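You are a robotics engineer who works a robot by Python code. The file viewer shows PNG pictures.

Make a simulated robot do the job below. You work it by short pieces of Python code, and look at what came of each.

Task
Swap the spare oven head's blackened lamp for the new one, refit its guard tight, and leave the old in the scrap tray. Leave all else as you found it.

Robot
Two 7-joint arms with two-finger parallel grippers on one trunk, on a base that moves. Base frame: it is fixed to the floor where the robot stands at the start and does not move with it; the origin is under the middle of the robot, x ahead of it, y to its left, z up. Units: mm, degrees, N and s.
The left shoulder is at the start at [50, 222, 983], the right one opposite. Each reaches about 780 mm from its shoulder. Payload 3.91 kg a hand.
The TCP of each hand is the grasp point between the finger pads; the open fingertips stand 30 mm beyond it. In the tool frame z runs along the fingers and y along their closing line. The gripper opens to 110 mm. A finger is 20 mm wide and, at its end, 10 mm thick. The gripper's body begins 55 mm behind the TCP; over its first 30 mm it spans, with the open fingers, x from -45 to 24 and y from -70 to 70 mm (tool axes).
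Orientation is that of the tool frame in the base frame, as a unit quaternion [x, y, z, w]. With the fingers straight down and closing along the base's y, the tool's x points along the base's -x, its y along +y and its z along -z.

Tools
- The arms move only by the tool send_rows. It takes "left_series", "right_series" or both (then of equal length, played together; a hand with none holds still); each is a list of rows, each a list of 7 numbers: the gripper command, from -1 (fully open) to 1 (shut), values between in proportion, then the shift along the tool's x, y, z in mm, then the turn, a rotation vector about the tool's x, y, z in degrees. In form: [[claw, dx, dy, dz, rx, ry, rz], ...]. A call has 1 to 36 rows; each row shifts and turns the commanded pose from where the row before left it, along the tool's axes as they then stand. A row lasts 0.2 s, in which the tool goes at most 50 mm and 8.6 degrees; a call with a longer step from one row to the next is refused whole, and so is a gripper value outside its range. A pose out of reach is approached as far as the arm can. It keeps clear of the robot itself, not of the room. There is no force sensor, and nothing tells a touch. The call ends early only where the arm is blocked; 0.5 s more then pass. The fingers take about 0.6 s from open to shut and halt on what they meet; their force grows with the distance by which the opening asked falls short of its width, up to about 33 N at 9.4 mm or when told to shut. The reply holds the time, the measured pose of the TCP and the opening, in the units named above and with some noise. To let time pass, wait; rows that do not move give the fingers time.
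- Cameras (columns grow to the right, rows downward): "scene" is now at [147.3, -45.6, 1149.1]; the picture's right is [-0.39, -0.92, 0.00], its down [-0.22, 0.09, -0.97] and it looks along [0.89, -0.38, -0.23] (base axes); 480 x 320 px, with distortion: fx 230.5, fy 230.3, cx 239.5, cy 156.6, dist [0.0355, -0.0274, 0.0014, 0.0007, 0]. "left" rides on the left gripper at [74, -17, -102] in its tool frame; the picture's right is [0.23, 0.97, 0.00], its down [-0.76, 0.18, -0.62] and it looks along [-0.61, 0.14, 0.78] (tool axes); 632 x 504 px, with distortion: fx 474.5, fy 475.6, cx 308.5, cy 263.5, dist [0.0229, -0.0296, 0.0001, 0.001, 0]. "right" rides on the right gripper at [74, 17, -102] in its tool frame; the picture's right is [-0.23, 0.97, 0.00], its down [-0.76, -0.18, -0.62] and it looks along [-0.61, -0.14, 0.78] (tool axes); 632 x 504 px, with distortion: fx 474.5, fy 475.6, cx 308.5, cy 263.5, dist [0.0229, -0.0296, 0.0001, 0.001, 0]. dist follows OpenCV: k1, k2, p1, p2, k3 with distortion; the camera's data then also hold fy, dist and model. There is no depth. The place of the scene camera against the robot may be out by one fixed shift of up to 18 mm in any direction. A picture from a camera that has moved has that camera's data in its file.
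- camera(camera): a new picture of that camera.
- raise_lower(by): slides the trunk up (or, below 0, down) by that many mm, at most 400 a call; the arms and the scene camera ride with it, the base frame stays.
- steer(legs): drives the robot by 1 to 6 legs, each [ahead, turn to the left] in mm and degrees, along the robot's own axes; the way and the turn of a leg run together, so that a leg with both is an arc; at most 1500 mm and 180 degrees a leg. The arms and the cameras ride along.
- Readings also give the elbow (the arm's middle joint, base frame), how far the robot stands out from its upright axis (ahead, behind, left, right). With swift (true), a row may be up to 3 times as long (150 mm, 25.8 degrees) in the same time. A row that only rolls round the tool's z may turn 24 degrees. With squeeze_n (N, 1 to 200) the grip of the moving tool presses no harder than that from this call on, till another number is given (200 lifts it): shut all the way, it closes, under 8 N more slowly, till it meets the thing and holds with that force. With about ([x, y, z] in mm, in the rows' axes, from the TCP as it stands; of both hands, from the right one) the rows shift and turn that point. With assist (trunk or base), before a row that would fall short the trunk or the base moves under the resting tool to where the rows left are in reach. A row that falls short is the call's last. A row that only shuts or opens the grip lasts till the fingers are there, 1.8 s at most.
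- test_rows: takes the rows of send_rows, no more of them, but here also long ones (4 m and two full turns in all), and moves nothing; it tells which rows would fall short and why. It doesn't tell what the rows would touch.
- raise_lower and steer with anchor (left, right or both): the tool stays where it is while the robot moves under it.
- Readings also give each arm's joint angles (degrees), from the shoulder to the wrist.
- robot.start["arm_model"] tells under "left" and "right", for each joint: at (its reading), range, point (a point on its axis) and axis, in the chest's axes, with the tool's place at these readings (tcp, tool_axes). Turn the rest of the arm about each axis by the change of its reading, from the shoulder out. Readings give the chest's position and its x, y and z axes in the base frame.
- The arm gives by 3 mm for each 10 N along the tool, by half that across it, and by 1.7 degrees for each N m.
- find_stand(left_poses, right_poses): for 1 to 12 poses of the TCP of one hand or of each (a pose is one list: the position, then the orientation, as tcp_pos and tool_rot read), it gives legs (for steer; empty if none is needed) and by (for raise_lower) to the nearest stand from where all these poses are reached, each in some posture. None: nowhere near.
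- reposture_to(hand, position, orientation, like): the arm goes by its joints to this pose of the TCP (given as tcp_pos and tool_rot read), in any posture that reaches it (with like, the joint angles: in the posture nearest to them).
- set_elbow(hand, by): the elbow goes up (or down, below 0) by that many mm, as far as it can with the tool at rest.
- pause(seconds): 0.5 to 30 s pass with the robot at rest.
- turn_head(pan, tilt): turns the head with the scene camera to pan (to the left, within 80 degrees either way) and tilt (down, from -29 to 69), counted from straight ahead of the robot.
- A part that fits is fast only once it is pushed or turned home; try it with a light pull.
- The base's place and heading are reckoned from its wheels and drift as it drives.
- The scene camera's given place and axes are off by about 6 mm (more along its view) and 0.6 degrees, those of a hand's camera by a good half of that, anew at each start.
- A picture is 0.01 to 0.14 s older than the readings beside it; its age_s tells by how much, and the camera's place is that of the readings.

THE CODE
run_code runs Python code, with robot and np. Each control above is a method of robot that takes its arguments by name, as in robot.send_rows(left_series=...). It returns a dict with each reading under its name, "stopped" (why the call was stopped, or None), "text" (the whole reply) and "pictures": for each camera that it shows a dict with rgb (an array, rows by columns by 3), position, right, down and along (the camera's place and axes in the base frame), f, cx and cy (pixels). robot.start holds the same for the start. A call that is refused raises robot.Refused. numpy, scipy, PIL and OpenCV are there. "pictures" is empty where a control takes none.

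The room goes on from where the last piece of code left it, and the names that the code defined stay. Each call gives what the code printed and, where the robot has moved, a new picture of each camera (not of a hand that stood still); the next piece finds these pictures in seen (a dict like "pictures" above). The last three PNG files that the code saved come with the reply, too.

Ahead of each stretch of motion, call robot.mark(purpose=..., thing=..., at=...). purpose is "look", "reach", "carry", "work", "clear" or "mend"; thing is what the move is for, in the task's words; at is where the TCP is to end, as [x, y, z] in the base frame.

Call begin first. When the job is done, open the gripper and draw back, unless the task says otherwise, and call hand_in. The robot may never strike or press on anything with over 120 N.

Request:
begin()

```text
The code runs in /workdir/runs/start0.
time: 0.0
left_tcp_pos: [404.7, -0.0, 1152.7]
left_tool_rot: [0.0, 1.0, 0.0, 0.0]
left_width: 110.0
left_joint angles: [139.6, -0.6, -99.5, 48.0, -44.8, 115.2, -125.2]
left_elbow: [245.4, 201.1, 1208.5]
right_tcp_pos: [301.1, -389.5, 1123.0]
right_tool_rot: [-0.001, 1.0, 0.0, 0.0]
right_width: 109.8
right_joint angles: [4.8, 129.9, 24.7, 88.4, 133.6, -114.5, 15.6]
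right_elbow: [53.9, -444.8, 1181.8]
trunk travel left (down, up): [-225.0, 257.0]
robot x, y, heading: [-3.8, 5.2, 0.4]
stands out: [451.0, 293.0, 293.0, 514.0]
chest position: [-0.8, -0.5, 982.9]
chest axes: [[1.0, 0.0, 0.0], [0.0, 1.0, 0.0], [0.0, 0.0, 1.0]]
head pan, tilt: [-23.0, 13.6]
at 0 s; pictures: scene, right, left
```

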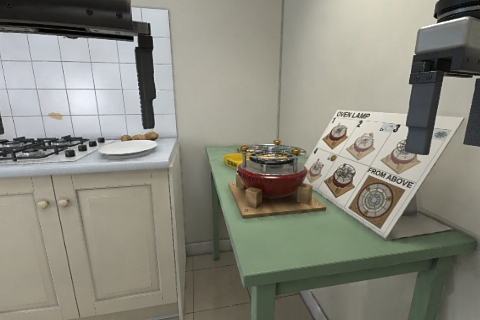

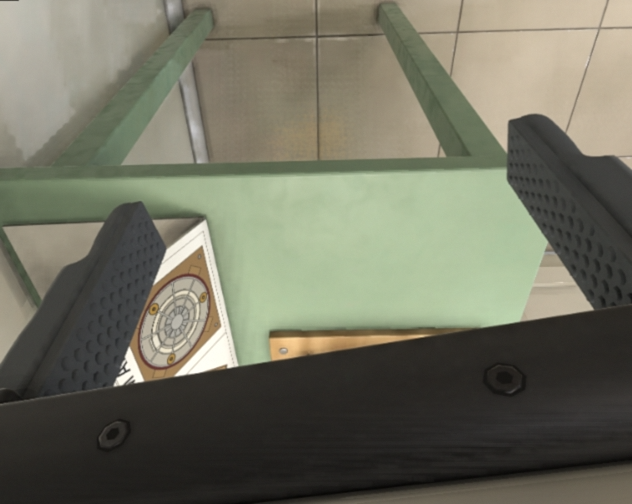

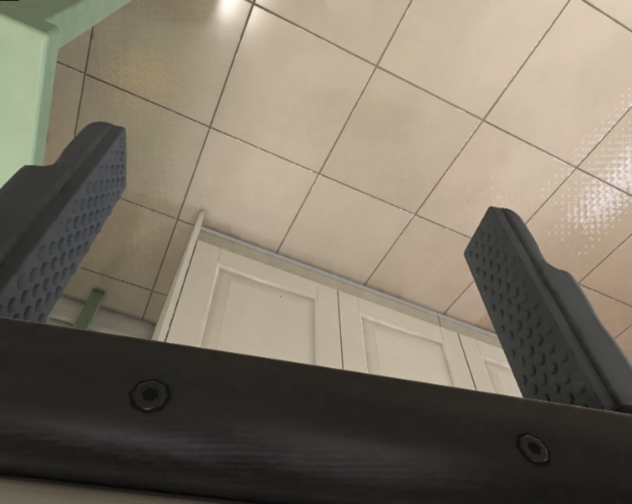

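```python
from PIL import Image
import cv2, json
print(robot.start.keys())
print(robot.start['arm_model'])
print(robot.start['text'])
r=robot.camera(camera='scene')
p=r['pictures']['scene']
print({k:v for k,v in p.items() if k!='rgb'})
im=Image.fromarray(p['rgb'])
im.crop((200,100,480,260)).resize((1400,800),Image.LANCZOS).save('a.png')
```

```text
dict_keys(['stopped', 'text', 'time', 'left_tcp_pos', 'left_tool_rot', 'left_width', 'left_joint angles', 'left_elbow', 'right_tcp_pos', 'right_tool_rot', 'right_width', 'right_joint angles', 'right_elbow', 'trunk travel left (down, up)', 'robot x, y, heading', 'stands out', 'chest position', 'chest axes', 'head pan, tilt', 'pictures', 'arm_model'])
{'left': {'at': [139.65, -0.55, -99.5, 47.97, -44.78, 115.16, -125.23], 'range': [[-66.0, 170.0], [-23.0, 147.0], [-147.0, 147.0], [2.0, 144.0], [-164.0, 164.0], [-115.0, 115.0], [-172.0, 172.0]], 'point': [[50.0, 157.8, 0.0], [50.0, 222.2, 0.0], [107.8, 221.4, 68.0], [245.1, 199.6, 224.5], [301.2, 144.6, 276.6], [403.5, -0.2, 359.9], [403.5, -0.2, 304.9]], 'axis': [[0.0, -1.0, 0.0], [-0.7621, 0.0, 0.6475], [-0.6475, 0.0097, -0.762], [0.7527, 0.165, -0.6374], [-0.5223, 0.7391, -0.4254], [0.8166, 0.5771, 0.0001], [-0.0002, 0.0002, 1.0]], 'slides': [False, False, False, False, False, False, False], 'tcp': [403.6, -0.2, 169.9], 'tool_axes': [[-1.0, -0.0003, -0.0002], [-0.0003, 1.0, -0.0002], [0.0002, -0.0002, -1.0]]}, 'right': {'at': [4.85, 129.88, 24.73, 88.39, 133.6, -114.47, 15.64], 'range': [[-66.0, 170.0], [-23.0, 147.0], [-147.0, 147.0], [2.0, 144.0], [-164.0, 164.0], [-115.0, 115.0], [-172.0, 172.0]], 'point': [[50.0, -157.8, 0.0], [50.0, -222.2, 0.0], [45.2, -290.7, 57.0], [51.4, -445.2, 198.1], [130.6, -438.0, 248.8], [302.2, -389.7, 330.0], [302.2, -389.7, 275.0]], 'axis':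 [[0.0, -1.0, 0.0], [-0.9964, 0.0, -0.0845], [-0.0542, -0.7673, 0.6389], [-0.4757, 0.5824, 0.6591], [0.8761, 0.2466, 0.4144], [0.271, -0.9626, 0.0], [0.0001, 0.0001, -1.0]], 'slides': [False, False, False, False, False, False, False], 'tcp': [302.2, -389.7, 140.0], 'tool_axes': [[-1.0, -0.0014, -0.0001], [-0.0014, 1.0, 0.0001], [0.0001, 0.0001, -1.0]]}}
time: 0.0
left_tcp_pos: [404.7, -0.0, 1152.7]
left_tool_rot: [0.0, 1.0, 0.0, 0.0]
left_width: 110.0
left_joint angles: [139.6, -0.6, -99.5, 48.0, -44.8, 115.2, -125.2]
left_elbow: [245.4, 201.1, 1208.5]
right_tcp_pos: [301.1, -389.5, 1123.0]
right_tool_rot: [-0.001, 1.0, 0.0, 0.0]
right_width: 109.8
right_joint angles: [4.8, 129.9, 24.7, 88.4, 133.6, -114.5, 15.6]
right_elbow: [53.9, -444.8, 1181.8]
trunk travel left (down, up): [-225.0, 257.0]
robot x, y, heading: [-3.8, 5.2, 0.4]
stands out: [451.0, 293.0, 293.0, 514.0]
chest position: [-0.8, -0.5, 982.9]
chest axes: [[1.0, 0.0, 0.0], [0.0, 1.0, 0.0], [0.0, 0.0, 1.0]]
head pan, tilt: [-23.0, 13.6]
{'position': array([ 147.3,  -45.6, 1149.1]), 'right': array([-0.3911, -0.9204,  0.    ]), 'down': array([-0.216 ,  0.0918, -0.9721]), 'along': array([ 0.8947, -0.3802, -0.2346]), 'f': 230.5, 'cx': 239.5, 'cy': 156.6, 'fy': 230.3, 'dist': array([ 0.0355, -0.0274,  0.0014,  0.0007,  0.    ]), 'model': 'radial', 'age_s': 0.088}
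at 0 s; pictures: a.png
```

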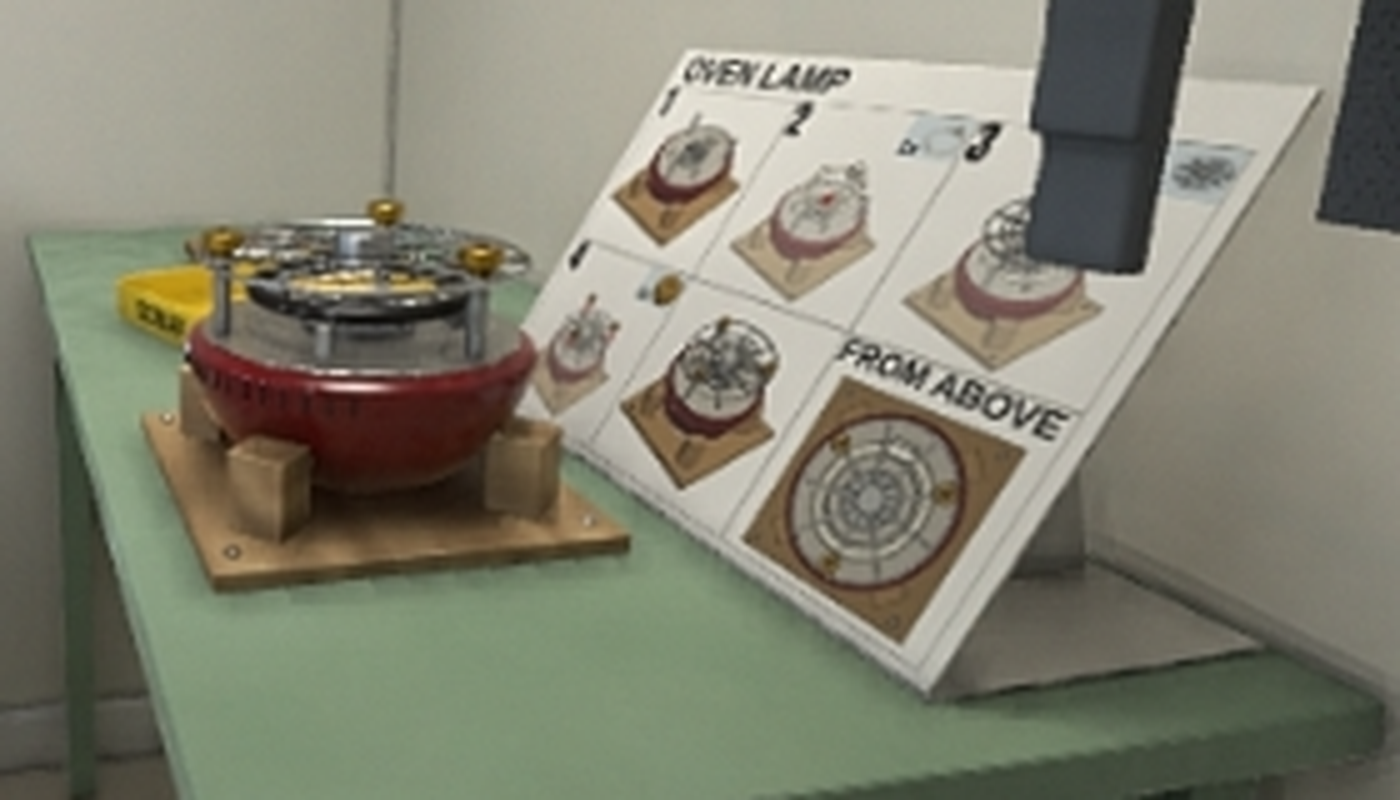

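```python
from scipy.spatial.transform import Rotation as Rot
def ray(p,u,v):
    K=np.array([[p['f'],0,p['cx']],[0,p.get('fy',p['f']),p['cy']],[0,0,1]])
    n=cv2.undistortPoints(np.array([[[u,v]]],float),K,np.array(p['dist'],float))[0,0]
    d=n[0]*np.array(p['right'])+n[1]*np.array(p['down'])+np.array(p['along'])
    return np.array(p['position'],float),d/np.linalg.norm(d)
def proj(p,X):
    X=np.atleast_2d(np.array(X,float))-np.array(p['position'])
    c=np.stack([X@np.array(p['right']),X@np.array(p['down']),X@np.array(p['along'])],1)
    K=np.array([[p['f'],0,p['cx']],[0,p.get('fy',p['f']),p['cy']],[0,0,1]])
    return cv2.projectPoints(c,np.zeros(3),np.zeros(3),K,np.array(p['dist'],float))[0][:,0]
def onz(p,u,v,z):
    o,d=ray(p,u,v); return o+d*(z-o[2])/d[2]
def tri(*obs):
    A=np.zeros((3,3));b=np.zeros(3)
    rs=[ray(*o) for o in obs]
    for o,d in rs:
        M=np.eye(3)-np.outer(d,d);A+=M;b+=M@o
    X=np.linalg.solve(A,b)
    return X,[round(float(np.linalg.norm(np.cross(X-o,d))),1) for o,d in rs]
def zoom(p,box,s=4,name='a.png',grid=True):
    im=Image.fromarray(p['rgb']).crop(box).resize(((box[2]-box[0])*s,(box[3]-box[1])*s),Image.BICUBIC)
    a=np.array(im)
    if grid:
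        st=20 if (box[2]-box[0])>100 else 10
        for u in range((box[0]//st+1)*st,box[2],st):
            x=int((u-box[0]+.5)*s); cv2.line(a,(x,0),(x,8),(0,255,255),1); cv2.putText(a,str(u),(x-12,22),0,0.4,(0,255,255),1)
        for v in range((box[1]//st+1)*st,box[3],st):
            y=int((v-box[1]+.5)*s); cv2.line(a,(0,y),(8,y),(0,255,255),1); cv2.putText(a,str(v),(10,y+4),0,0.4,(0,255,255),1)
    Image.fromarray(a).save(name)
np.set_printoptions(precision=1,suppress=True)
S0=robot.start['pictures']['scene'];R0=robot.start['pictures']['right'];L0=robot.start['pictures']['left']
print(tri((S0,386,239),(R0,205,217)))
print(tri((S0,325.5,208),(R0,269,332)))
print(tri((S0,317.5,204.5),(R0,283,351)))
X=tri((S0,386,239),(R0,205,217))[0]
for n,uv in dict(tfl=(244,274),tfr=(477,238),tbl=(206,147),bfl=(243,217),bfr=(326,208),bbl=(228,183)).items():
    print(n,onz(S0,*uv,X[2]))
```

```text
(array([ 441. , -520.3,  852.8]), [0.4, 0.4])
(array([ 604.5, -504.6,  853.5]), [2.4, 2.4])
(array([ 631.5, -496.8,  856.5]), [0.8, 0.8])
tfl [ 465.1 -189.2  852.8]
tfr [ 363.5 -710.9  852.8]
tbl [1614.  -427.8  852.8]
bfl [ 652.  -270.   852.8]
bfr [ 609.2 -508.6  852.8]
bbl [ 909.2 -323.   852.8]
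at 0 s; pictures: none, as the robot has not moved
```

```python
print('counter foot', onz(L0,203,212,0), onz(L0,490,335,0))
print('table legs', onz(R0,388,8,0), onz(R0,203,14,0), onz(S0,216,260,0))
for z in (880,900,920): print(z,onz(S0,170,166,z),onz(S0,0,176,z),onz(S0,177,139,z))
print('wall foot',onz(S0,190,255,0),onz(S0,300,293,0),onz(S0,325,319,0))
print('tray',onz(S0,224,165,850),onz(S0,236,170,850))
zoom(S0,(190,120,330,230),8,'a.png')
zoom(R0,(100,200,300,400),5,'b.png')
```

```text
counter foot [1178.7 -155.8    0. ] [1485.3  964.1    0. ]
table legs [ 488.1 -244.5    0. ] [ 402.8 -664.1    0. ] [1589.9 -469.1    0. ]
880 [1132.8 -143.5  880. ] [1243.4  450.   880. ] [1854.1 -277.4  880. ]
900 [1059.5 -136.2  900. ] [1162.   413.2  900. ] [1727.2 -260.1  900. ]
920 [ 986.3 -128.9  920. ] [1080.5  376.3  920. ] [1600.4 -242.9  920. ]
wall foot [1723.  -303.2    0. ] [1101.9 -854.1    0. ] [ 907.3 -870.     0. ]
tray [1158.7 -394.5  850. ] [1059.7 -416.4  850. ]
at 0 s; pictures: a.png, b.png
```

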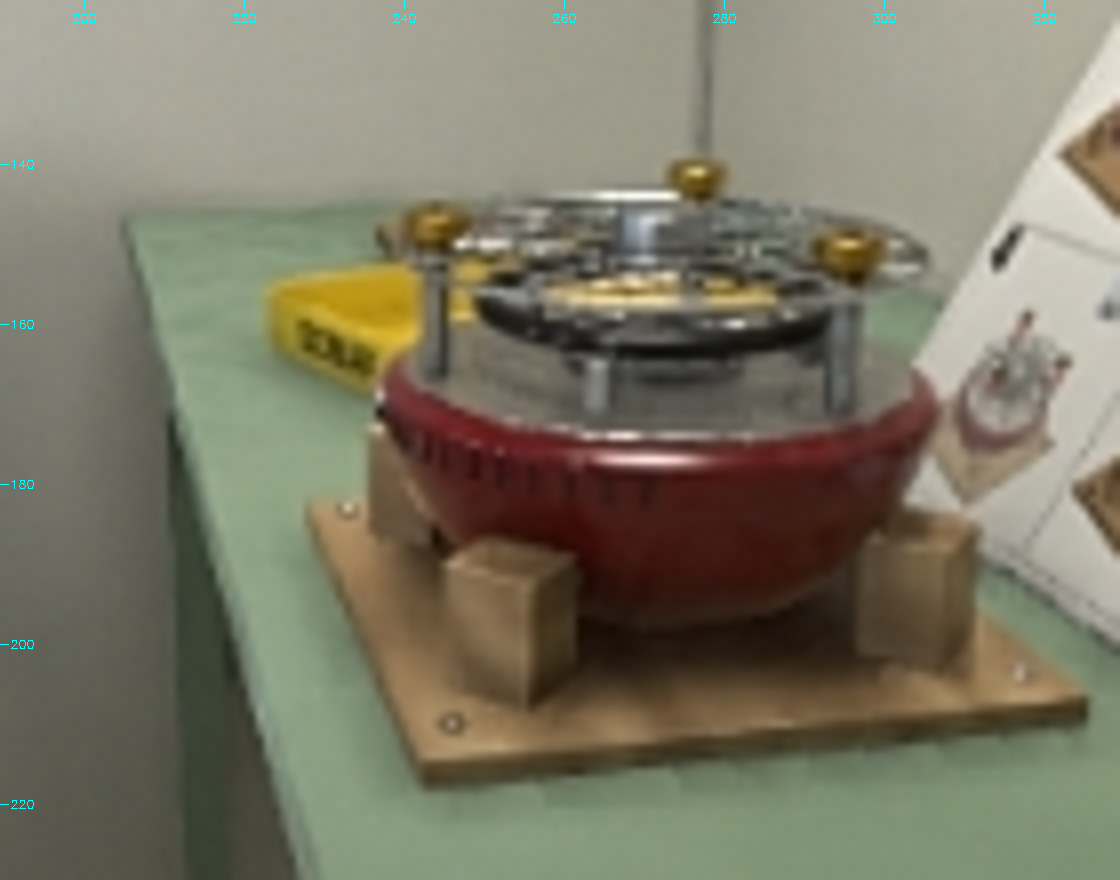

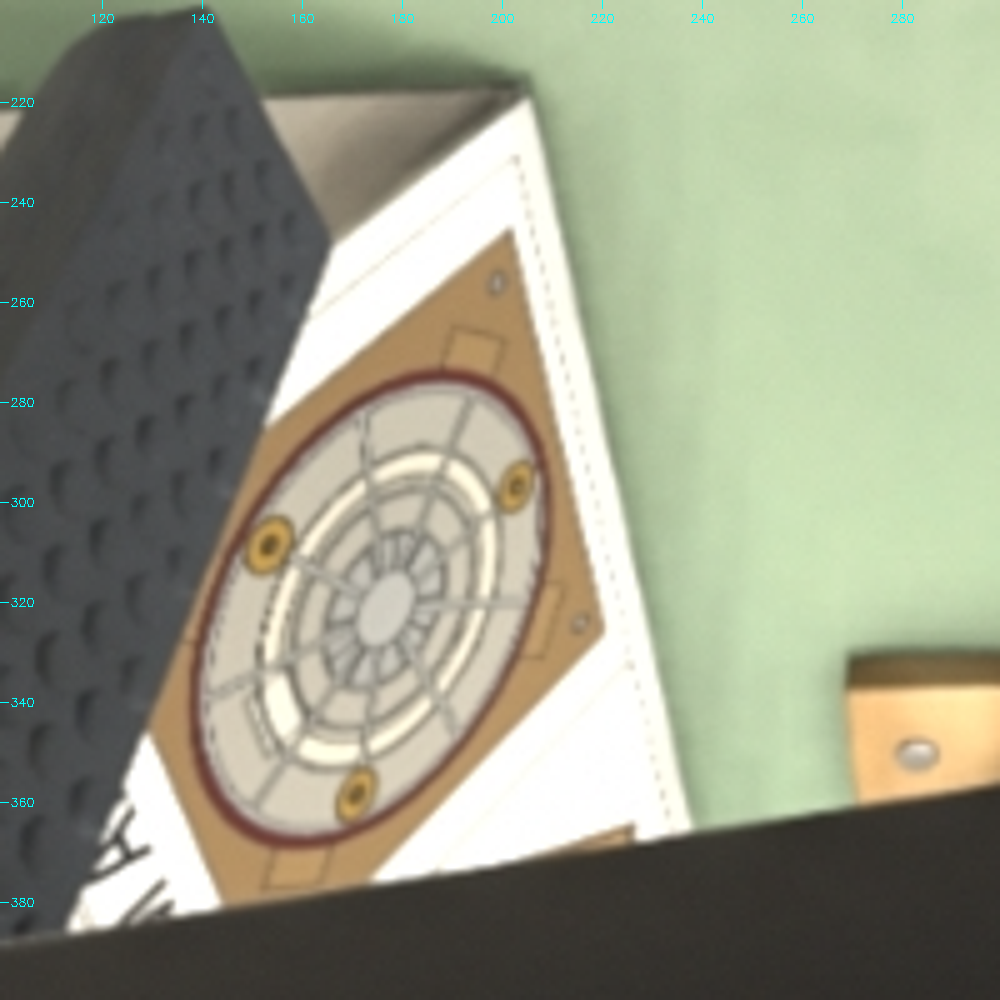

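```python
robot.mark(purpose='look',thing='floor beside the table',at=[404.7,0,1152.7])
r=robot.turn_head(pan=15,tilt=62)
print(r['text'])
```

```text
time: 1.6
left_tcp_pos: [404.7, -0.0, 1152.7]
left_tool_rot: [0.0, 1.0, 0.0, 0.0]
left_width: 110.0
left_joint angles: [139.6, -0.6, -99.5, 48.0, -44.8, 115.2, -125.2]
left_elbow: [245.4, 201.1, 1208.5]
right_tcp_pos: [301.1, -389.5, 1123.0]
right_tool_rot: [-0.001, 1.0, 0.0, 0.0]
right_width: 109.8
right_joint angles: [4.8, 129.9, 24.7, 88.4, 133.6, -114.5, 15.6]
right_elbow: [53.9, -444.8, 1181.8]
trunk travel left (down, up): [-225.0, 257.0]
robot x, y, heading: [-3.8, 5.2, 0.4]
stands out: [451.0, 293.0, 293.0, 514.0]
chest position: [-0.8, -0.5, 982.9]
chest axes: [[1.0, 0.0, 0.0], [0.0, 1.0, 0.0], [0.0, 0.0, 1.0]]
head pan, tilt: [15.0, 62.0]
at 2 s; pictures: scene
```

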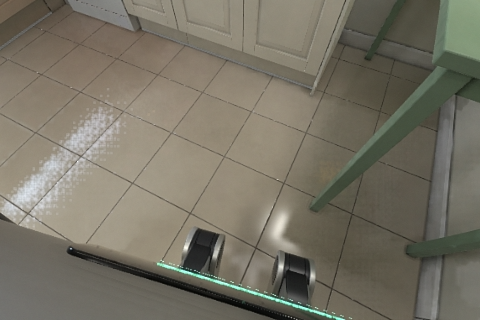

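```python
S1=seen['scene'];print({k:v for k,v in S1.items() if k!='rgb'})
for n,uv,z in [('wheelL',(205,228),100),('wheelR',(295,252),100),('counterfoot',(312,94),0),('cf2',(140,28),0),('fridge',(135,31),0),('fr2',(68,6),0),('leg',(313,209),0),('leg2',(408,250),0),('tablecorner',(444,52),850),('left',(0,55),0),('left2',(45,28),0)]:
    print(n,onz(S1,*uv,z))
print(tri((S1,444,52),(S0,244,274)))
```

```text
{'position': array([ 113. ,   19.5, 1062.8]), 'right': array([ 0.3, -1. ,  0. ]), 'down': array([-0.9, -0.2, -0.5]), 'along': array([ 0.5,  0.1, -0.9]), 'f': 230.5, 'cx': 239.5, 'cy': 156.6, 'fy': 230.3, 'dist': array([ 0., -0.,  0.,  0.,  0.]), 'model': 'radial', 'age_s': 0.087}
wheelL [255.7 202.2 100. ]
wheelR [ 261.1 -162.   100. ]
counterfoot [1189.9 -148.     0. ]
cf2 [1506.3 1149.2    0. ]
fridge [1464.7 1168.4    0. ]
fr2 [1620.9 1835.3    0. ]
leg [ 481.7 -234.4    0. ]
leg2 [ 410.6 -641.7    0. ]
tablecorner [ 451.4 -178.7  850. ]
left [1000.8 1957.7    0. ]
left2 [1331.  1833.6    0. ]
(array([ 497.6, -204.8,  821.6]), [1.0, 1.0])
at 2 s; pictures: none, as the robot has not moved
```

```python
robot.mark(purpose='reach',thing='spare oven head',at=[712,-310,1153])
r=robot.steer(legs=[[453,65],[669,-167]])
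print(r['text'])
r=robot.turn_head(pan=15,tilt=22)
```

```text
time: 11.7
left_tcp_pos: [734.0, -324.0, 1152.3]
left_tool_rot: [0.753, 0.658, 0.0, 0.0]
left_width: 110.0
left_joint angles: [139.6, -0.5, -99.4, 48.1, -44.9, 115.1, -125.1]
left_elbow: [953.7, -194.3, 1205.9]
right_tcp_pos: [360.0, -171.8, 1123.6]
right_tool_rot: [0.752, 0.659, 0.0, 0.0]
right_width: 109.8
right_joint angles: [4.9, 129.8, 24.7, 88.5, 133.6, -114.5, 15.7]
right_elbow: [338.8, 84.1, 1181.7]
trunk travel left (down, up): [-225.0, 257.0]
robot x, y, heading: [787.5, 72.0, -97.7]
stands out: [451.0, 293.0, 293.0, 515.0]
chest position: [787.7, 75.0, 983.9]
chest axes: [[-0.1336, -0.991, 0.0002], [0.991, -0.1336, -0.0001], [0.0001, 0.0002, 1.0]]
head pan, tilt: [15.0, 62.0]
cut short: leg 1, 2
at 13 s; pictures: scene, right, left
```

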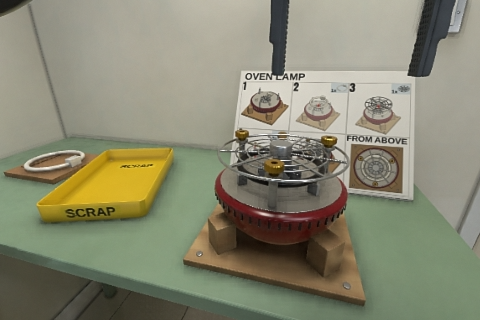

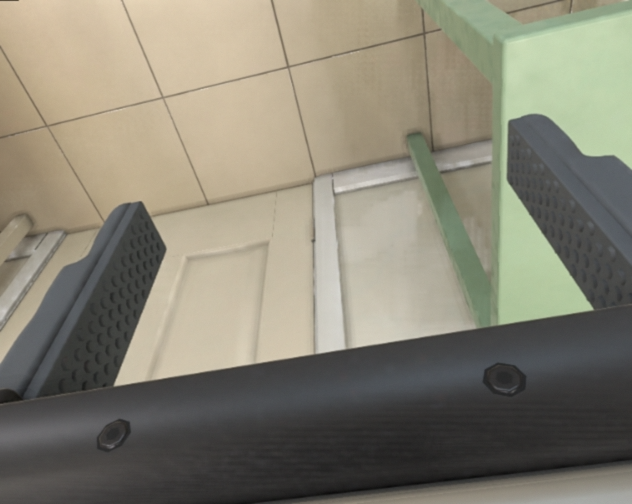

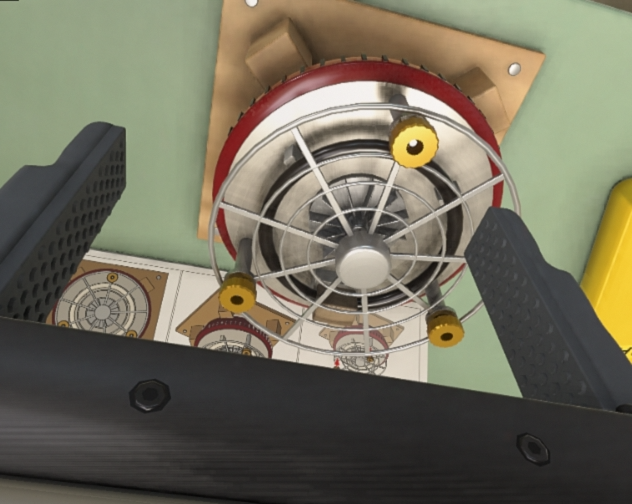

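```python
S2=seen['scene'];L2=seen['left'];R2=seen['right']
np.set_printoptions(precision=3,suppress=True)
print({k:v for k,v in S2.items() if k!='rgb'});print({k:v for k,v in L2.items() if k!='rgb'})
np.set_printoptions(precision=1,suppress=True)
# average several frames to cut the grain
def avg(cam,n=8):
    ps=[robot.camera(camera=cam)['pictures'][cam] for _ in range(n)]
    q=dict(ps[-1]); q['rgb']=np.mean([p['rgb'].astype(float) for p in ps],0).round().astype(np.uint8)
    q['position']=np.mean([p['position'] for p in ps],0)
    return q
S2=avg('scene');L2=avg('left')
zoom(S2,(205,60,425,250),6,'a.png')
zoom(L2,(195,50,535,390),4,'b.png')
zoom(S2,(0,130,190,235),7,'c.png')
```

```text
{'position': array([ 796.3,  -78.1, 1132.2]), 'right': array([-0.992, -0.127,  0.   ]), 'down': array([-0.047,  0.37 , -0.928]), 'along': array([ 0.118, -0.92 , -0.373]), 'f': 230.5, 'cx': 239.5, 'cy': 156.6, 'fy': 230.3, 'dist': array([ 0.035, -0.027,  0.001,  0.001,  0.   ]), 'model': 'radial', 'age_s': 0.1}
{'position': array([ 725.8, -248.6, 1253.3]), 'right': array([0.996, 0.096, 0.001]), 'down': array([ 0.074, -0.779,  0.622]), 'along': array([ 0.06 , -0.619, -0.783]), 'f': 474.5, 'cx': 308.5, 'cy': 263.5, 'fy': 475.6, 'dist': array([ 0.023, -0.03 ,  0.   ,  0.001,  0.   ]), 'model': 'radial', 'age_s': 0.104}
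at 13 s; pictures: a.png, b.png, c.png
```

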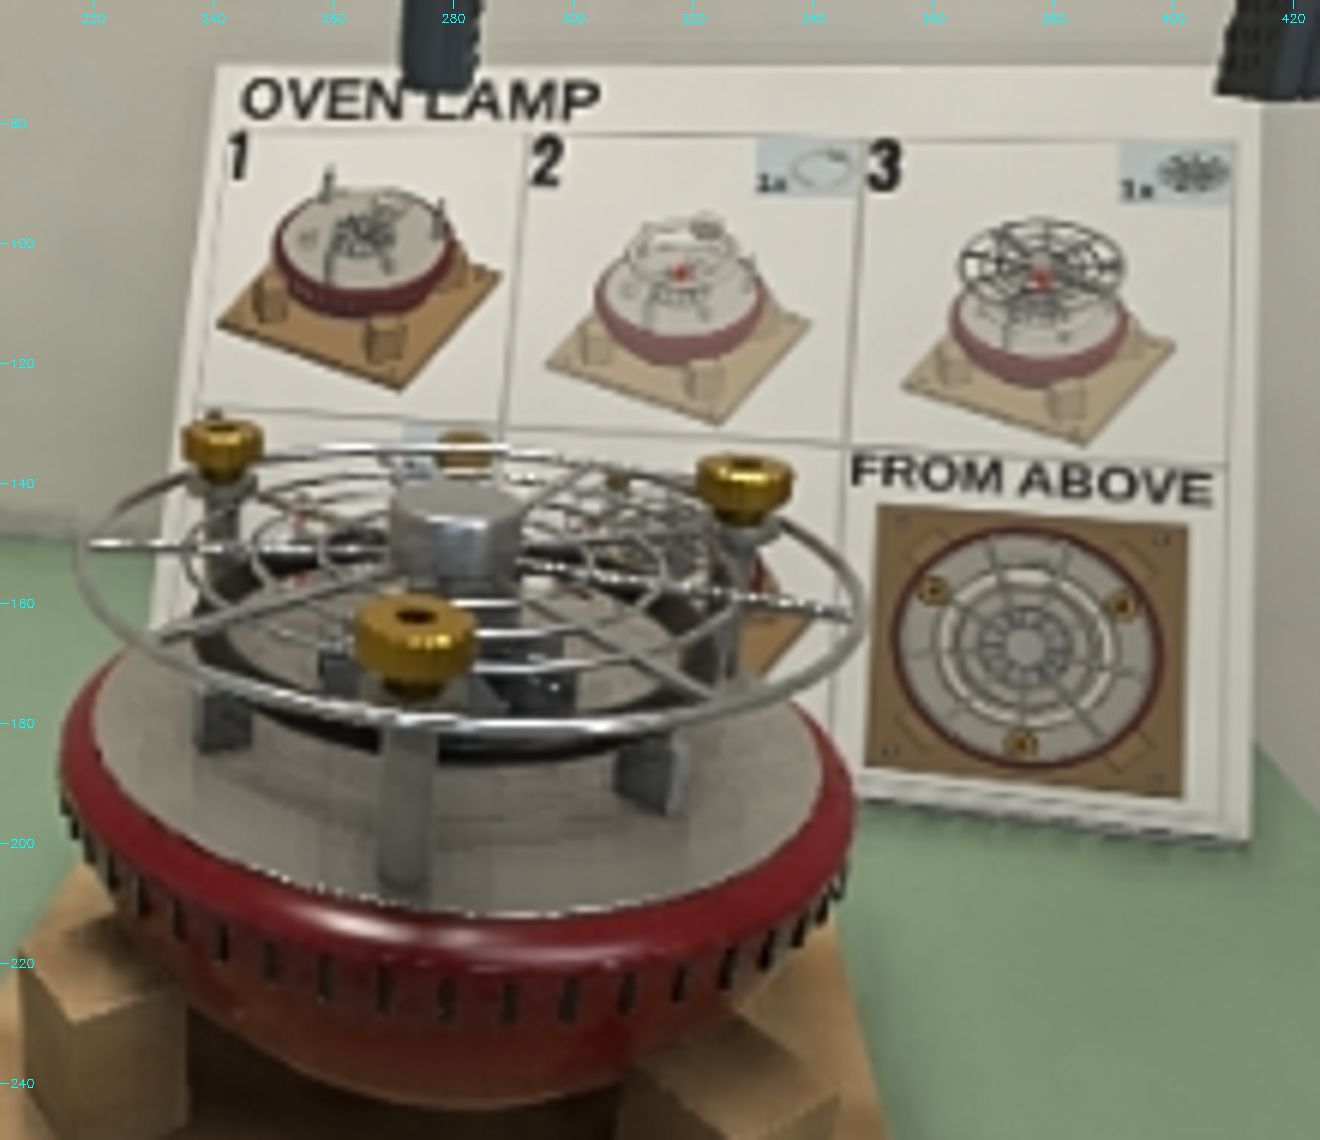

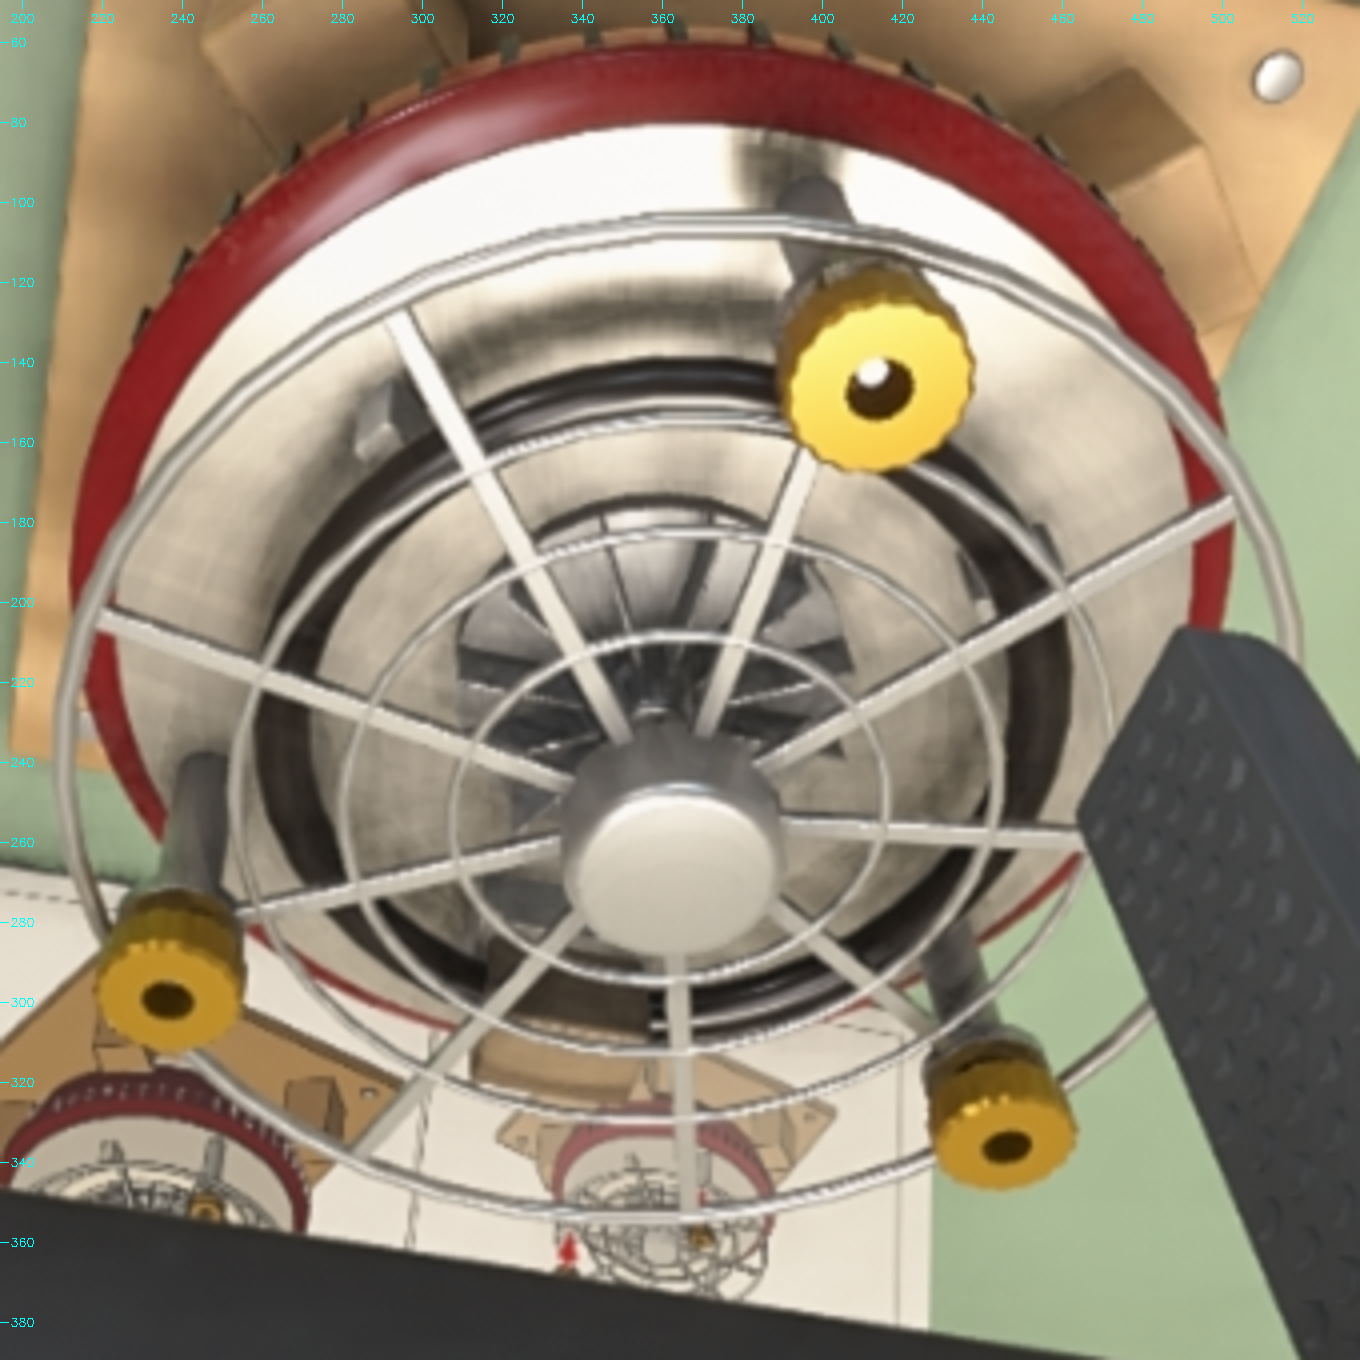

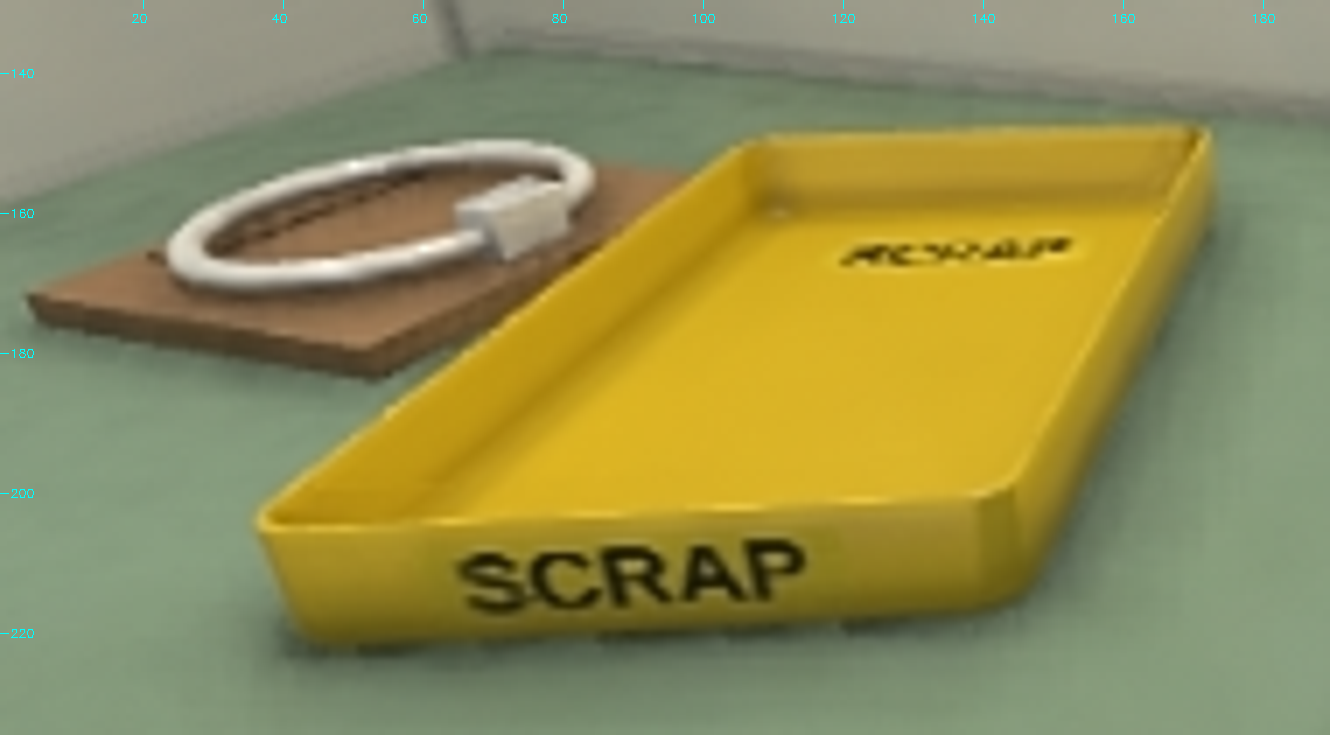

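```python
pts={'A':((273.7,162.0),(414.5,146.25)),'B':((241.5,130.8),(445.75,336)),'C':((328.7,137.2),(236.5,299.5)),'hub':((280.3,142.3),(362.5,267.5)),
'screwL':((199.5,254),(514,68.5)),'screwR':((346.5,286),(251.5,1)),'postAfoot':((271.5,206),(397,99))}
for k,(a,b) in pts.items(): print(k,*tri((S2,*a),(L2,*b)))
for z in (845,850,855):
  print(z,[onz(S2,*uv,z) for uv in [(43,222),(146,215),(172,160),(4,176),(53,184),(0,243),(264,319),(366,305),(183,264),(413,200)]])
for z in (870,875): print([onz(S2,*uv,z) for uv in [(25,167),(84,154),(72,160),(52,168),(55,153)]])
```

```text
A [ 789.7 -350.1 1017.8] [2.4, 2.4]
B [ 846.8 -491.  1017.5] [1.6, 1.6]
C [ 696.5 -470.  1017. ] [2.1, 2.1]
hub [ 777.5 -435.7 1015.9] [1.5, 1.5]
screwL [ 896.7 -346.9  858.2] [3.6, 3.6]
screwR [ 687.6 -318.   858.6] [3.4, 3.4]
postAfoot [ 789.3 -347.7  953.8] [2.4, 2.4]
845 [array([1223.7, -400. ,  845. ]), array([1035.7, -445.5,  845. ]), array([1098.5, -729.9,  845. ]), array([1513.1, -564.2,  845. ]), array([1337.1, -540.5,  845. ]), array([1247.5, -338. ,  845. ]), array([ 791. , -268.7,  845. ]), array([ 662.3, -303.2,  845. ]), array([ 917.1, -335.4,  845. ]), array([ 465.6, -576.5,  845. ])]
850 [array([1216.3, -394.4,  850. ]), array([1031.6, -439.1,  850. ]), array([1093.2, -718.5,  850. ]), array([1500.6, -555.7,  850. ]), array([1327.7, -532.4,  850. ]), array([1239.6, -333.5,  850. ]), array([ 791.1, -265.4,  850. ]), array([ 664.7, -299.3,  850. ]), array([ 915. , -330.9,  850. ]), array([ 471.3, -567.8,  850. ])]
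855 [array([1208.8, -388.8,  855. ]), array([1027.4, -432.7,  855. ]), array([1088. , -707.2,  855. ]), array([1488.1, -547.2,  855. ]), array([1318.3, -524.4,  855. ]), array([1231.8, -329. ,  855. ]), array([ 791.2, -262.1,  855. ]), array([ 667. , -295.4,  855. ]), array([ 912.9, -326.4,  855. ]), array([ 477.1, -559.2,  855. ])]
[array([1449.9, -577. ,  870. ]), array([1362. , -685.9,  870. ]), array([1360.7, -637.5,  870. ]), array([1370.2, -580.3,  870. ]), array([1458.9, -682.7,  870. ])]
[array([1437.4, -567.5,  875. ]), array([1351.2, -674.3,  875. ]), array([1350. , -626.8,  875. ]), array([1359.2, -570.7,  875. ]), array([1446.3, -671.2,  875. ])]
at 13 s; pictures: none, as the robot has not moved
```

```python
from scipy.optimize import least_squares
def fitcircle(obs,x0,R=None,z=None):
    # obs: list of (pic,[(u,v)..]); horizontal circle
    def un(x):
        x=list(x);cx,cy=x[:2];i=2
        zz=z if z is not None else x[i]; i+= z is None
        rr=R if R is not None else x[i]
        return cx,cy,zz,rr
    t=np.linspace(0,2*np.pi,1441)
    def f(x):
        cx,cy,zz,rr=un(x);out=[]
        for p,uv in obs:
            c=proj(p,np.c_[cx+rr*np.cos(t),cy+rr*np.sin(t),zz+0*t])
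            for q in uv:
                d=c-np.array(q);i=np.argmin((d**2).sum(1));tg=c[(i+1)%1440]-c[(i-1)%1440];tg/=np.linalg.norm(tg)
                out.append(d[i,0]*tg[1]-d[i,1]*tg[0])
        return out
    s=least_squares(f,x0,diff_step=1e-5);return np.array(un(s.x)),np.std(s.fun)
zb=lambda x,y:(195+x/4-.5,50+y/4-.5)
za=lambda x,y:(205+x/6-.5,60+y/6-.5)
zc=lambda x,y:(0+x/7-.5,130+y/7-.5)
old=[zb(*q) for q in [(283,720),(330,555),(470,425),(680,378),(930,465),(1035,640),(1025,770),(900,945),(430,965),(310,830)]]
print('old',fitcircle([(L2,old),(S2,[za(*q) for q in [(520,748),(330,715),(215,620),(260,570),(700,660)]])],[777,-437,975,66]))
new=[zc(*q) for q in [(185,252),(250,200),(350,168),(490,150),(560,160),(582,182),(450,248),(330,272),(230,275)]]
for Rr in (62,66,70): print('new',fitcircle([(S2,new)],[1400,-630,875],R=Rr))
for z in (885,890,895): print(onz(S2,*zc(515,195),z))
rim=[zb(*q) for q in [(700,226),(400,298),(150,490),(65,740),(110,935),(350,1155),(680,1217),(930,1165),(1290,620),(1200,440),(1000,285)]]
print('rim',fitcircle([(L2,rim),(S2,[za(*q) for q in [(82,545),(170,650),(400,720),(600,725),(800,675),(860,605),(800,530),(450,447),(150,480)]])],[777,-437,1000,100]))
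```

```text
old (array([ 779.5, -436.7,  977.2,   66.8]), np.float64(1.7304962528040886))
new (array([1363.8, -592.2,  891.1,   62. ]), np.float64(0.18216026916683387))
new (array([1400.4, -625.4,  875.5,   66. ]), np.float64(0.18215987153756738))
new (array([1437. , -658.6,  860. ,   70. ]), np.float64(0.18215992101364023))
[1340.7 -623.4  885. ]
[1329.7 -612.4  890. ]
[1318.7 -601.4  895. ]
rim (array([ 779.7, -438.3,  999.3,  100.8]), np.float64(1.3421097964110444))
at 13 s; pictures: none, as the robot has not moved
```

```python
def Rdown(yaw):
    # fingers down; yaw = base direction (deg) of the tool's +x (camera side)
    c,s=np.cos(np.radians(yaw)),np.sin(np.radians(yaw))
    x=np.array([c,s,0]);z=np.array([0,0,-1.]);y=np.cross(z,x)
    return Rot.from_matrix(np.c_[x,y,z])
def pose(p,yaw): return list(map(float,p))+list(Rdown(yaw).as_quat())
A=[789.7,-350.1,1035];B=[846.8,-491,1035];C=[696.5,-470,1035]
lp=[pose(A,y) for y in (0,90,180,270)]+[pose(B,90),pose(C,90),pose([765,-503,1000],170),pose([1130,-540,900],170),pose([1338,-620,900],90),pose([1338,-620,960],90),pose([980,-400,880],90)]
rp=[pose([778,-437,1030],90),pose([778,-437,1090],90)]
print(robot.find_stand(left_poses=lp,right_poses=rp)['text'])
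print(robot.find_stand(left_poses=[pose([1338,-620,900],90)])['text'])
print(robot.find_stand(left_poses=lp[:8],right_poses=rp)['text'])
# arm model
AM=robot.start['arm_model']
def fk(h,q):
    m=AM[h];R=np.eye(3);t=np.zeros(3);P=[]
    for i in range(7):
        a=np.array(m['axis'][i]);p=np.array(m['point'][i]);P.append(R@p+t)
        Ri=Rot.from_rotvec(a/np.linalg.norm(a)*np.radians(q[i]-m['at'][i])).as_matrix()
        t=t+R@(p-Ri@p);R=R@Ri
    return R@np.array(m['tcp'])+t,R@np.array(m['tool_axes']).T,P
q=list(AM['left']['at']);q[3]=2
P=fk('left',q)[2];print(np.linalg.norm(P[5]-P[1]))
```

```text
legs: [[0.0, 26.6], [167.7, 0.0], [0.0, -41.6]]
by: 200.0
legs: [[0.0, 18.4], [237.2, 0.0], [0.0, -18.4]]
by: 100.0
legs: [[0.0, 26.6], [167.7, 0.0], [0.0, -26.6]]
by: 200.0
586.224612438556
at 13 s; pictures: scene
```

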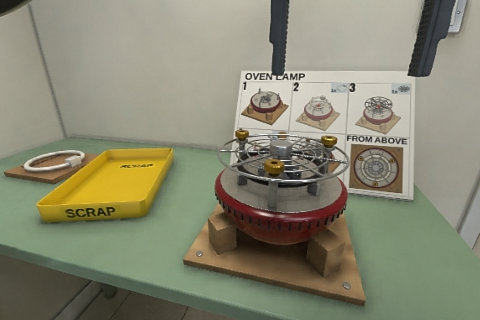

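```python
robot.mark(purpose='reach',thing='spare oven head',at=[734,-324,1152])
r=robot.raise_lower(by=190,anchor='both');print(r['stopped'])
r=robot.turn_head(pan=15,tilt=55)
print(r['text'])
```

```text
None
time: 17.8
left_tcp_pos: [732.5, -325.3, 1152.4]
left_tool_rot: [0.753, 0.658, 0.0, 0.0]
left_width: 110.0
left_joint angles: [128.5, 11.5, -106.2, 87.2, -52.0, 86.0, -111.1]
left_elbow: [1007.9, -244.0, 1348.3]
right_tcp_pos: [360.7, -171.9, 1122.3]
right_tool_rot: [0.752, 0.659, 0.0, 0.0]
right_width: 109.8
right_joint angles: [16.7, 104.8, 3.8, 118.5, 112.8, -100.9, 28.9]
right_elbow: [279.0, 95.8, 1249.3]
trunk travel left (down, up): [-415.0, 67.0]
robot x, y, heading: [787.5, 71.9, -97.7]
stands out: [448.0, 293.0, 326.0, 578.0]
chest position: [786.9, 76.4, 1170.7]
chest axes: [[-0.1338, -0.991, 0.0], [0.991, -0.1338, 0.0], [0.0, 0.0, 1.0]]
head pan, tilt: [15.0, 54.9]
at 18 s; pictures: scene
```

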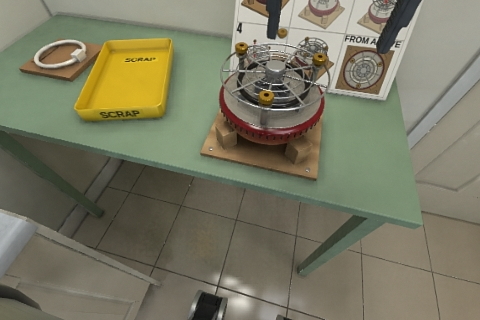

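```python
S3=avg('scene')
zoom(S3,(0,20,190,135),7,'a.png')
zoom(S3,(190,0,410,190),6,'b.png')
print(S3['position'])
```

```text
[ 792.6  -49.3 1260.5]
at 18 s; pictures: a.png, b.png
```

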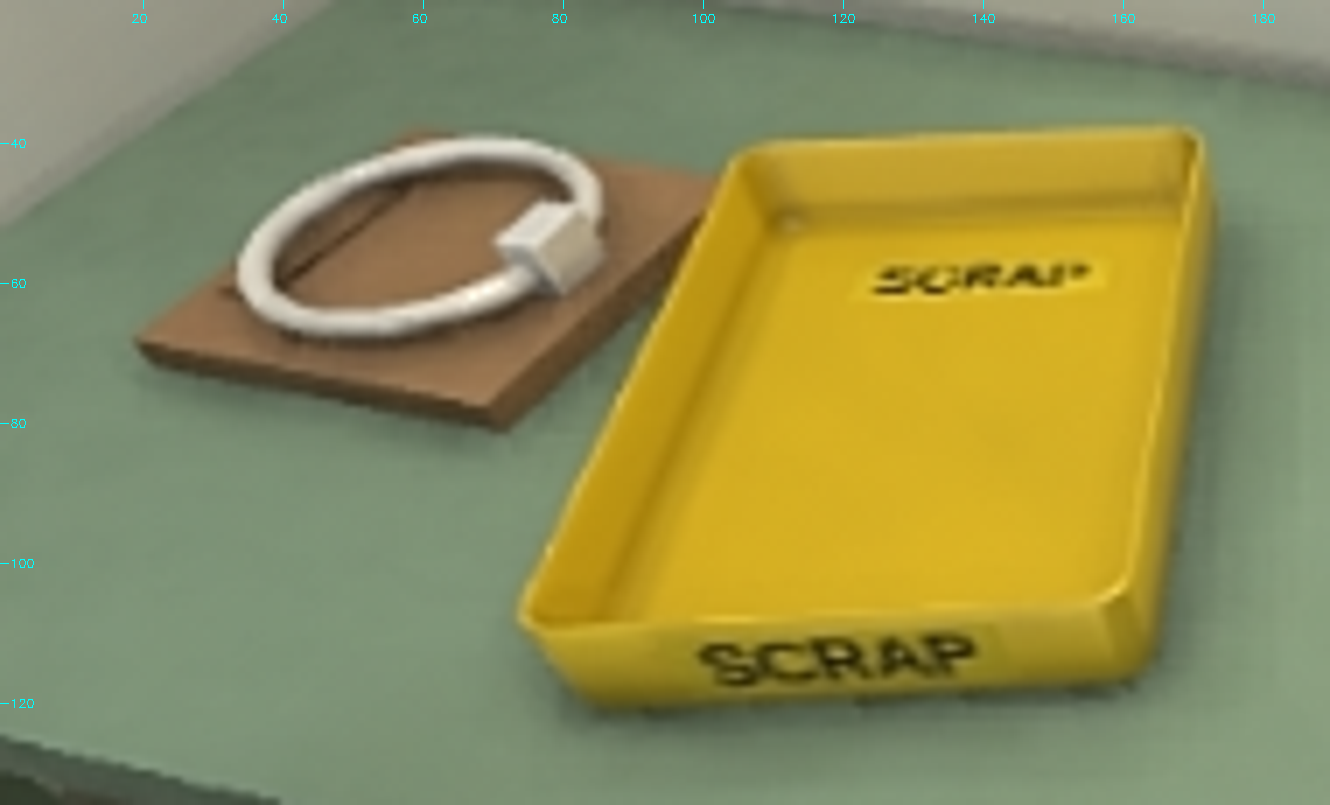

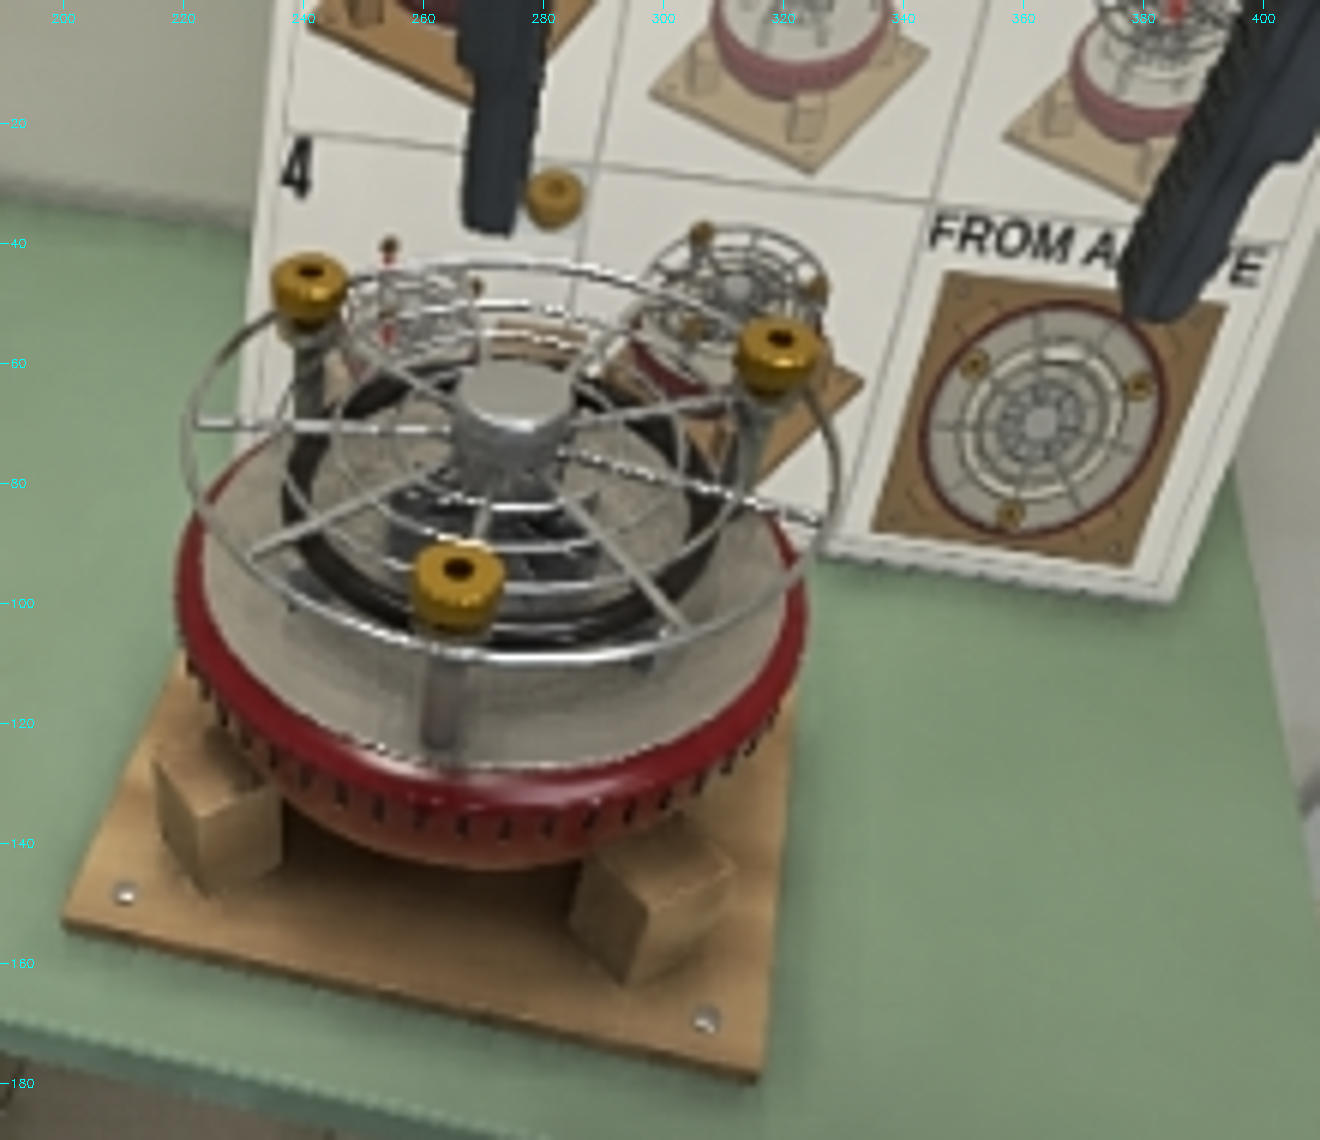

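```python
z3a=lambda x,y:(x/7-.5,20+y/7-.5)
z3b=lambda x,y:(190+x/6-.5,y/6-.5)
print('A',*tri((S3,*z3b(459,569)),(S2,273.7,162.0)))
print('B',*tri((S3,*z3b(311,271)),(S2,241.5,130.8)))
print('C',*tri((S3,*z3b(780,339)),(S2,328.7,137.2)))
print('pad corner',*tri((S3,*z3a(497,402)),(S2,*zc(375,350))))
print('pad corner2',*tri((S3,*z3a(135,342)),(S2,*zc(25,297))))
print('cap corner',*tri((S3,*z3a(528,252)),(S2,*zc(492,215))))
print('cap corner',*tri((S3,*z3a(577,205)),(S2,*zc(560,185))))
print('board corner',*tri((S3,*z3b(758,1080)),(S2,365,305)))
print('tray',*tri((S3,*z3a(522,612)),(S2,*zc(260,520))),*tri((S3,*z3a(1192,132)),(S2,*zc(1205,128))))
new3=[z3a(*q) for q in [(255,270),(300,205),(400,163),(490,150),(560,168),(590,205),(500,288),(400,320),(310,318)]]
print(fitcircle([(S2,new),(S3,new3)],[1400,-630,875,66]))
print('table edge',onz(S3,0,125,848),onz(S3,200,172,848),onz(S3,421,222,848))
print('counter',onz(S3,36,222,890),onz(S3,0,211,890),onz(S3,0,268,890),onz(S3,160,284,0))
print('knee',[tri((S3,210,293))[0] if 0 else onz(S3,210,293,z) for z in (100,400,600)])
def ik(h,pos,R,chest,hd,q0):
    Rc=Rot.from_euler('z',hd,degrees=True).as_matrix();p=Rc.T@(np.array(pos)-chest);Rl=Rc.T@R.as_matrix()
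    rg=np.array(AM[h]['range'])
    def f(q):
        t,Rq,_=fk(h,q);return np.r_[t-p,Rot.from_matrix(Rl.T@Rq).as_rotvec()*200,(q-q0)*0.002]
    s=least_squares(f,np.clip(q0,rg[:,0]+1,rg[:,1]-1),bounds=(rg[:,0],rg[:,1]));return s.x,round(np.linalg.norm(s.fun[:6]),1)
q0=np.array(r['left_joint angles'])
for ch,hd in [((800,-90,1171),-108)]:
    for n,p,y in [('C',C,82),('B',B,82),('A',A,82),('oldcap',[765,-503,1000],82),('tray',[1130,-540,900],82),('new',[1338,-620,900],82),('N',[965,-400,880],82)]:
        print(n,*ik('left',p,Rdown(y),np.array(ch),hd,q0))
```

```text
A [ 787.9 -339.2 1021.4] [0.1, 0.1]
B [ 843.9 -477.7 1020.4] [0.1, 0.1]
C [ 698.  -457.2 1020.3] [0.3, 0.3]
pad corner [1326.1 -535.5  861.4] [0.4, 0.4]
pad corner2 [1496.4 -554.4  863. ] [0.0, 0.0]
cap corner [1336.3 -604.3  883.9] [1.5, 1.5]
cap corner [1337.1 -641.1  882.3] [0.5, 0.5]
board corner [ 671.  -292.2  859.8] [0.9, 0.9]
tray [1225.  -402.2  885.2] [0.2, 0.2] [1088.1 -711.9  893.4] [1.3, 1.3]
(array([1401.4, -625.2,  875.3,   65.5]), np.float64(0.32536006555321906))
table edge [1414.8 -357.   848. ] [ 906.2 -287.4  848. ] [ 486.5 -235.7  848. ]
counter [1137.5 -137.1  890. ] [1211.  -146.3  890. ] [1149.5  -65.1  890. ] [1187.6 -142.1    0. ]
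knee [array([ 931.3, -128.7,  100. ]), array([ 895.4, -108.2,  400. ]), array([871.5, -94.5, 600. ])]
C [ 121.6   14.2 -115.9  101.2  -61.4   69.5  -95.3] 0.0
B [ 126.6   43.9 -121.5  120.4  -69.5   74.  -103.6] 0.0
A [ 132.    24.7 -113.6  135.9  -63.6   62.3  -73.5] 0.0
oldcap [ 119.1   26.5 -121.2  108.1  -68.9   67.1 -100. ] 0.0
tray [ 108.1   93.  -123.1  110.   -96.2   76.2 -152. ] 0.0
new [ 127.8   87.9 -147.    74.   -94.5   69.  -172. ] 58.1
N [ 106.4   72.1 -137.2  143.7 -113.5   67.8  -95.8] 0.0
at 18 s; pictures: none, as the robot has not moved
```

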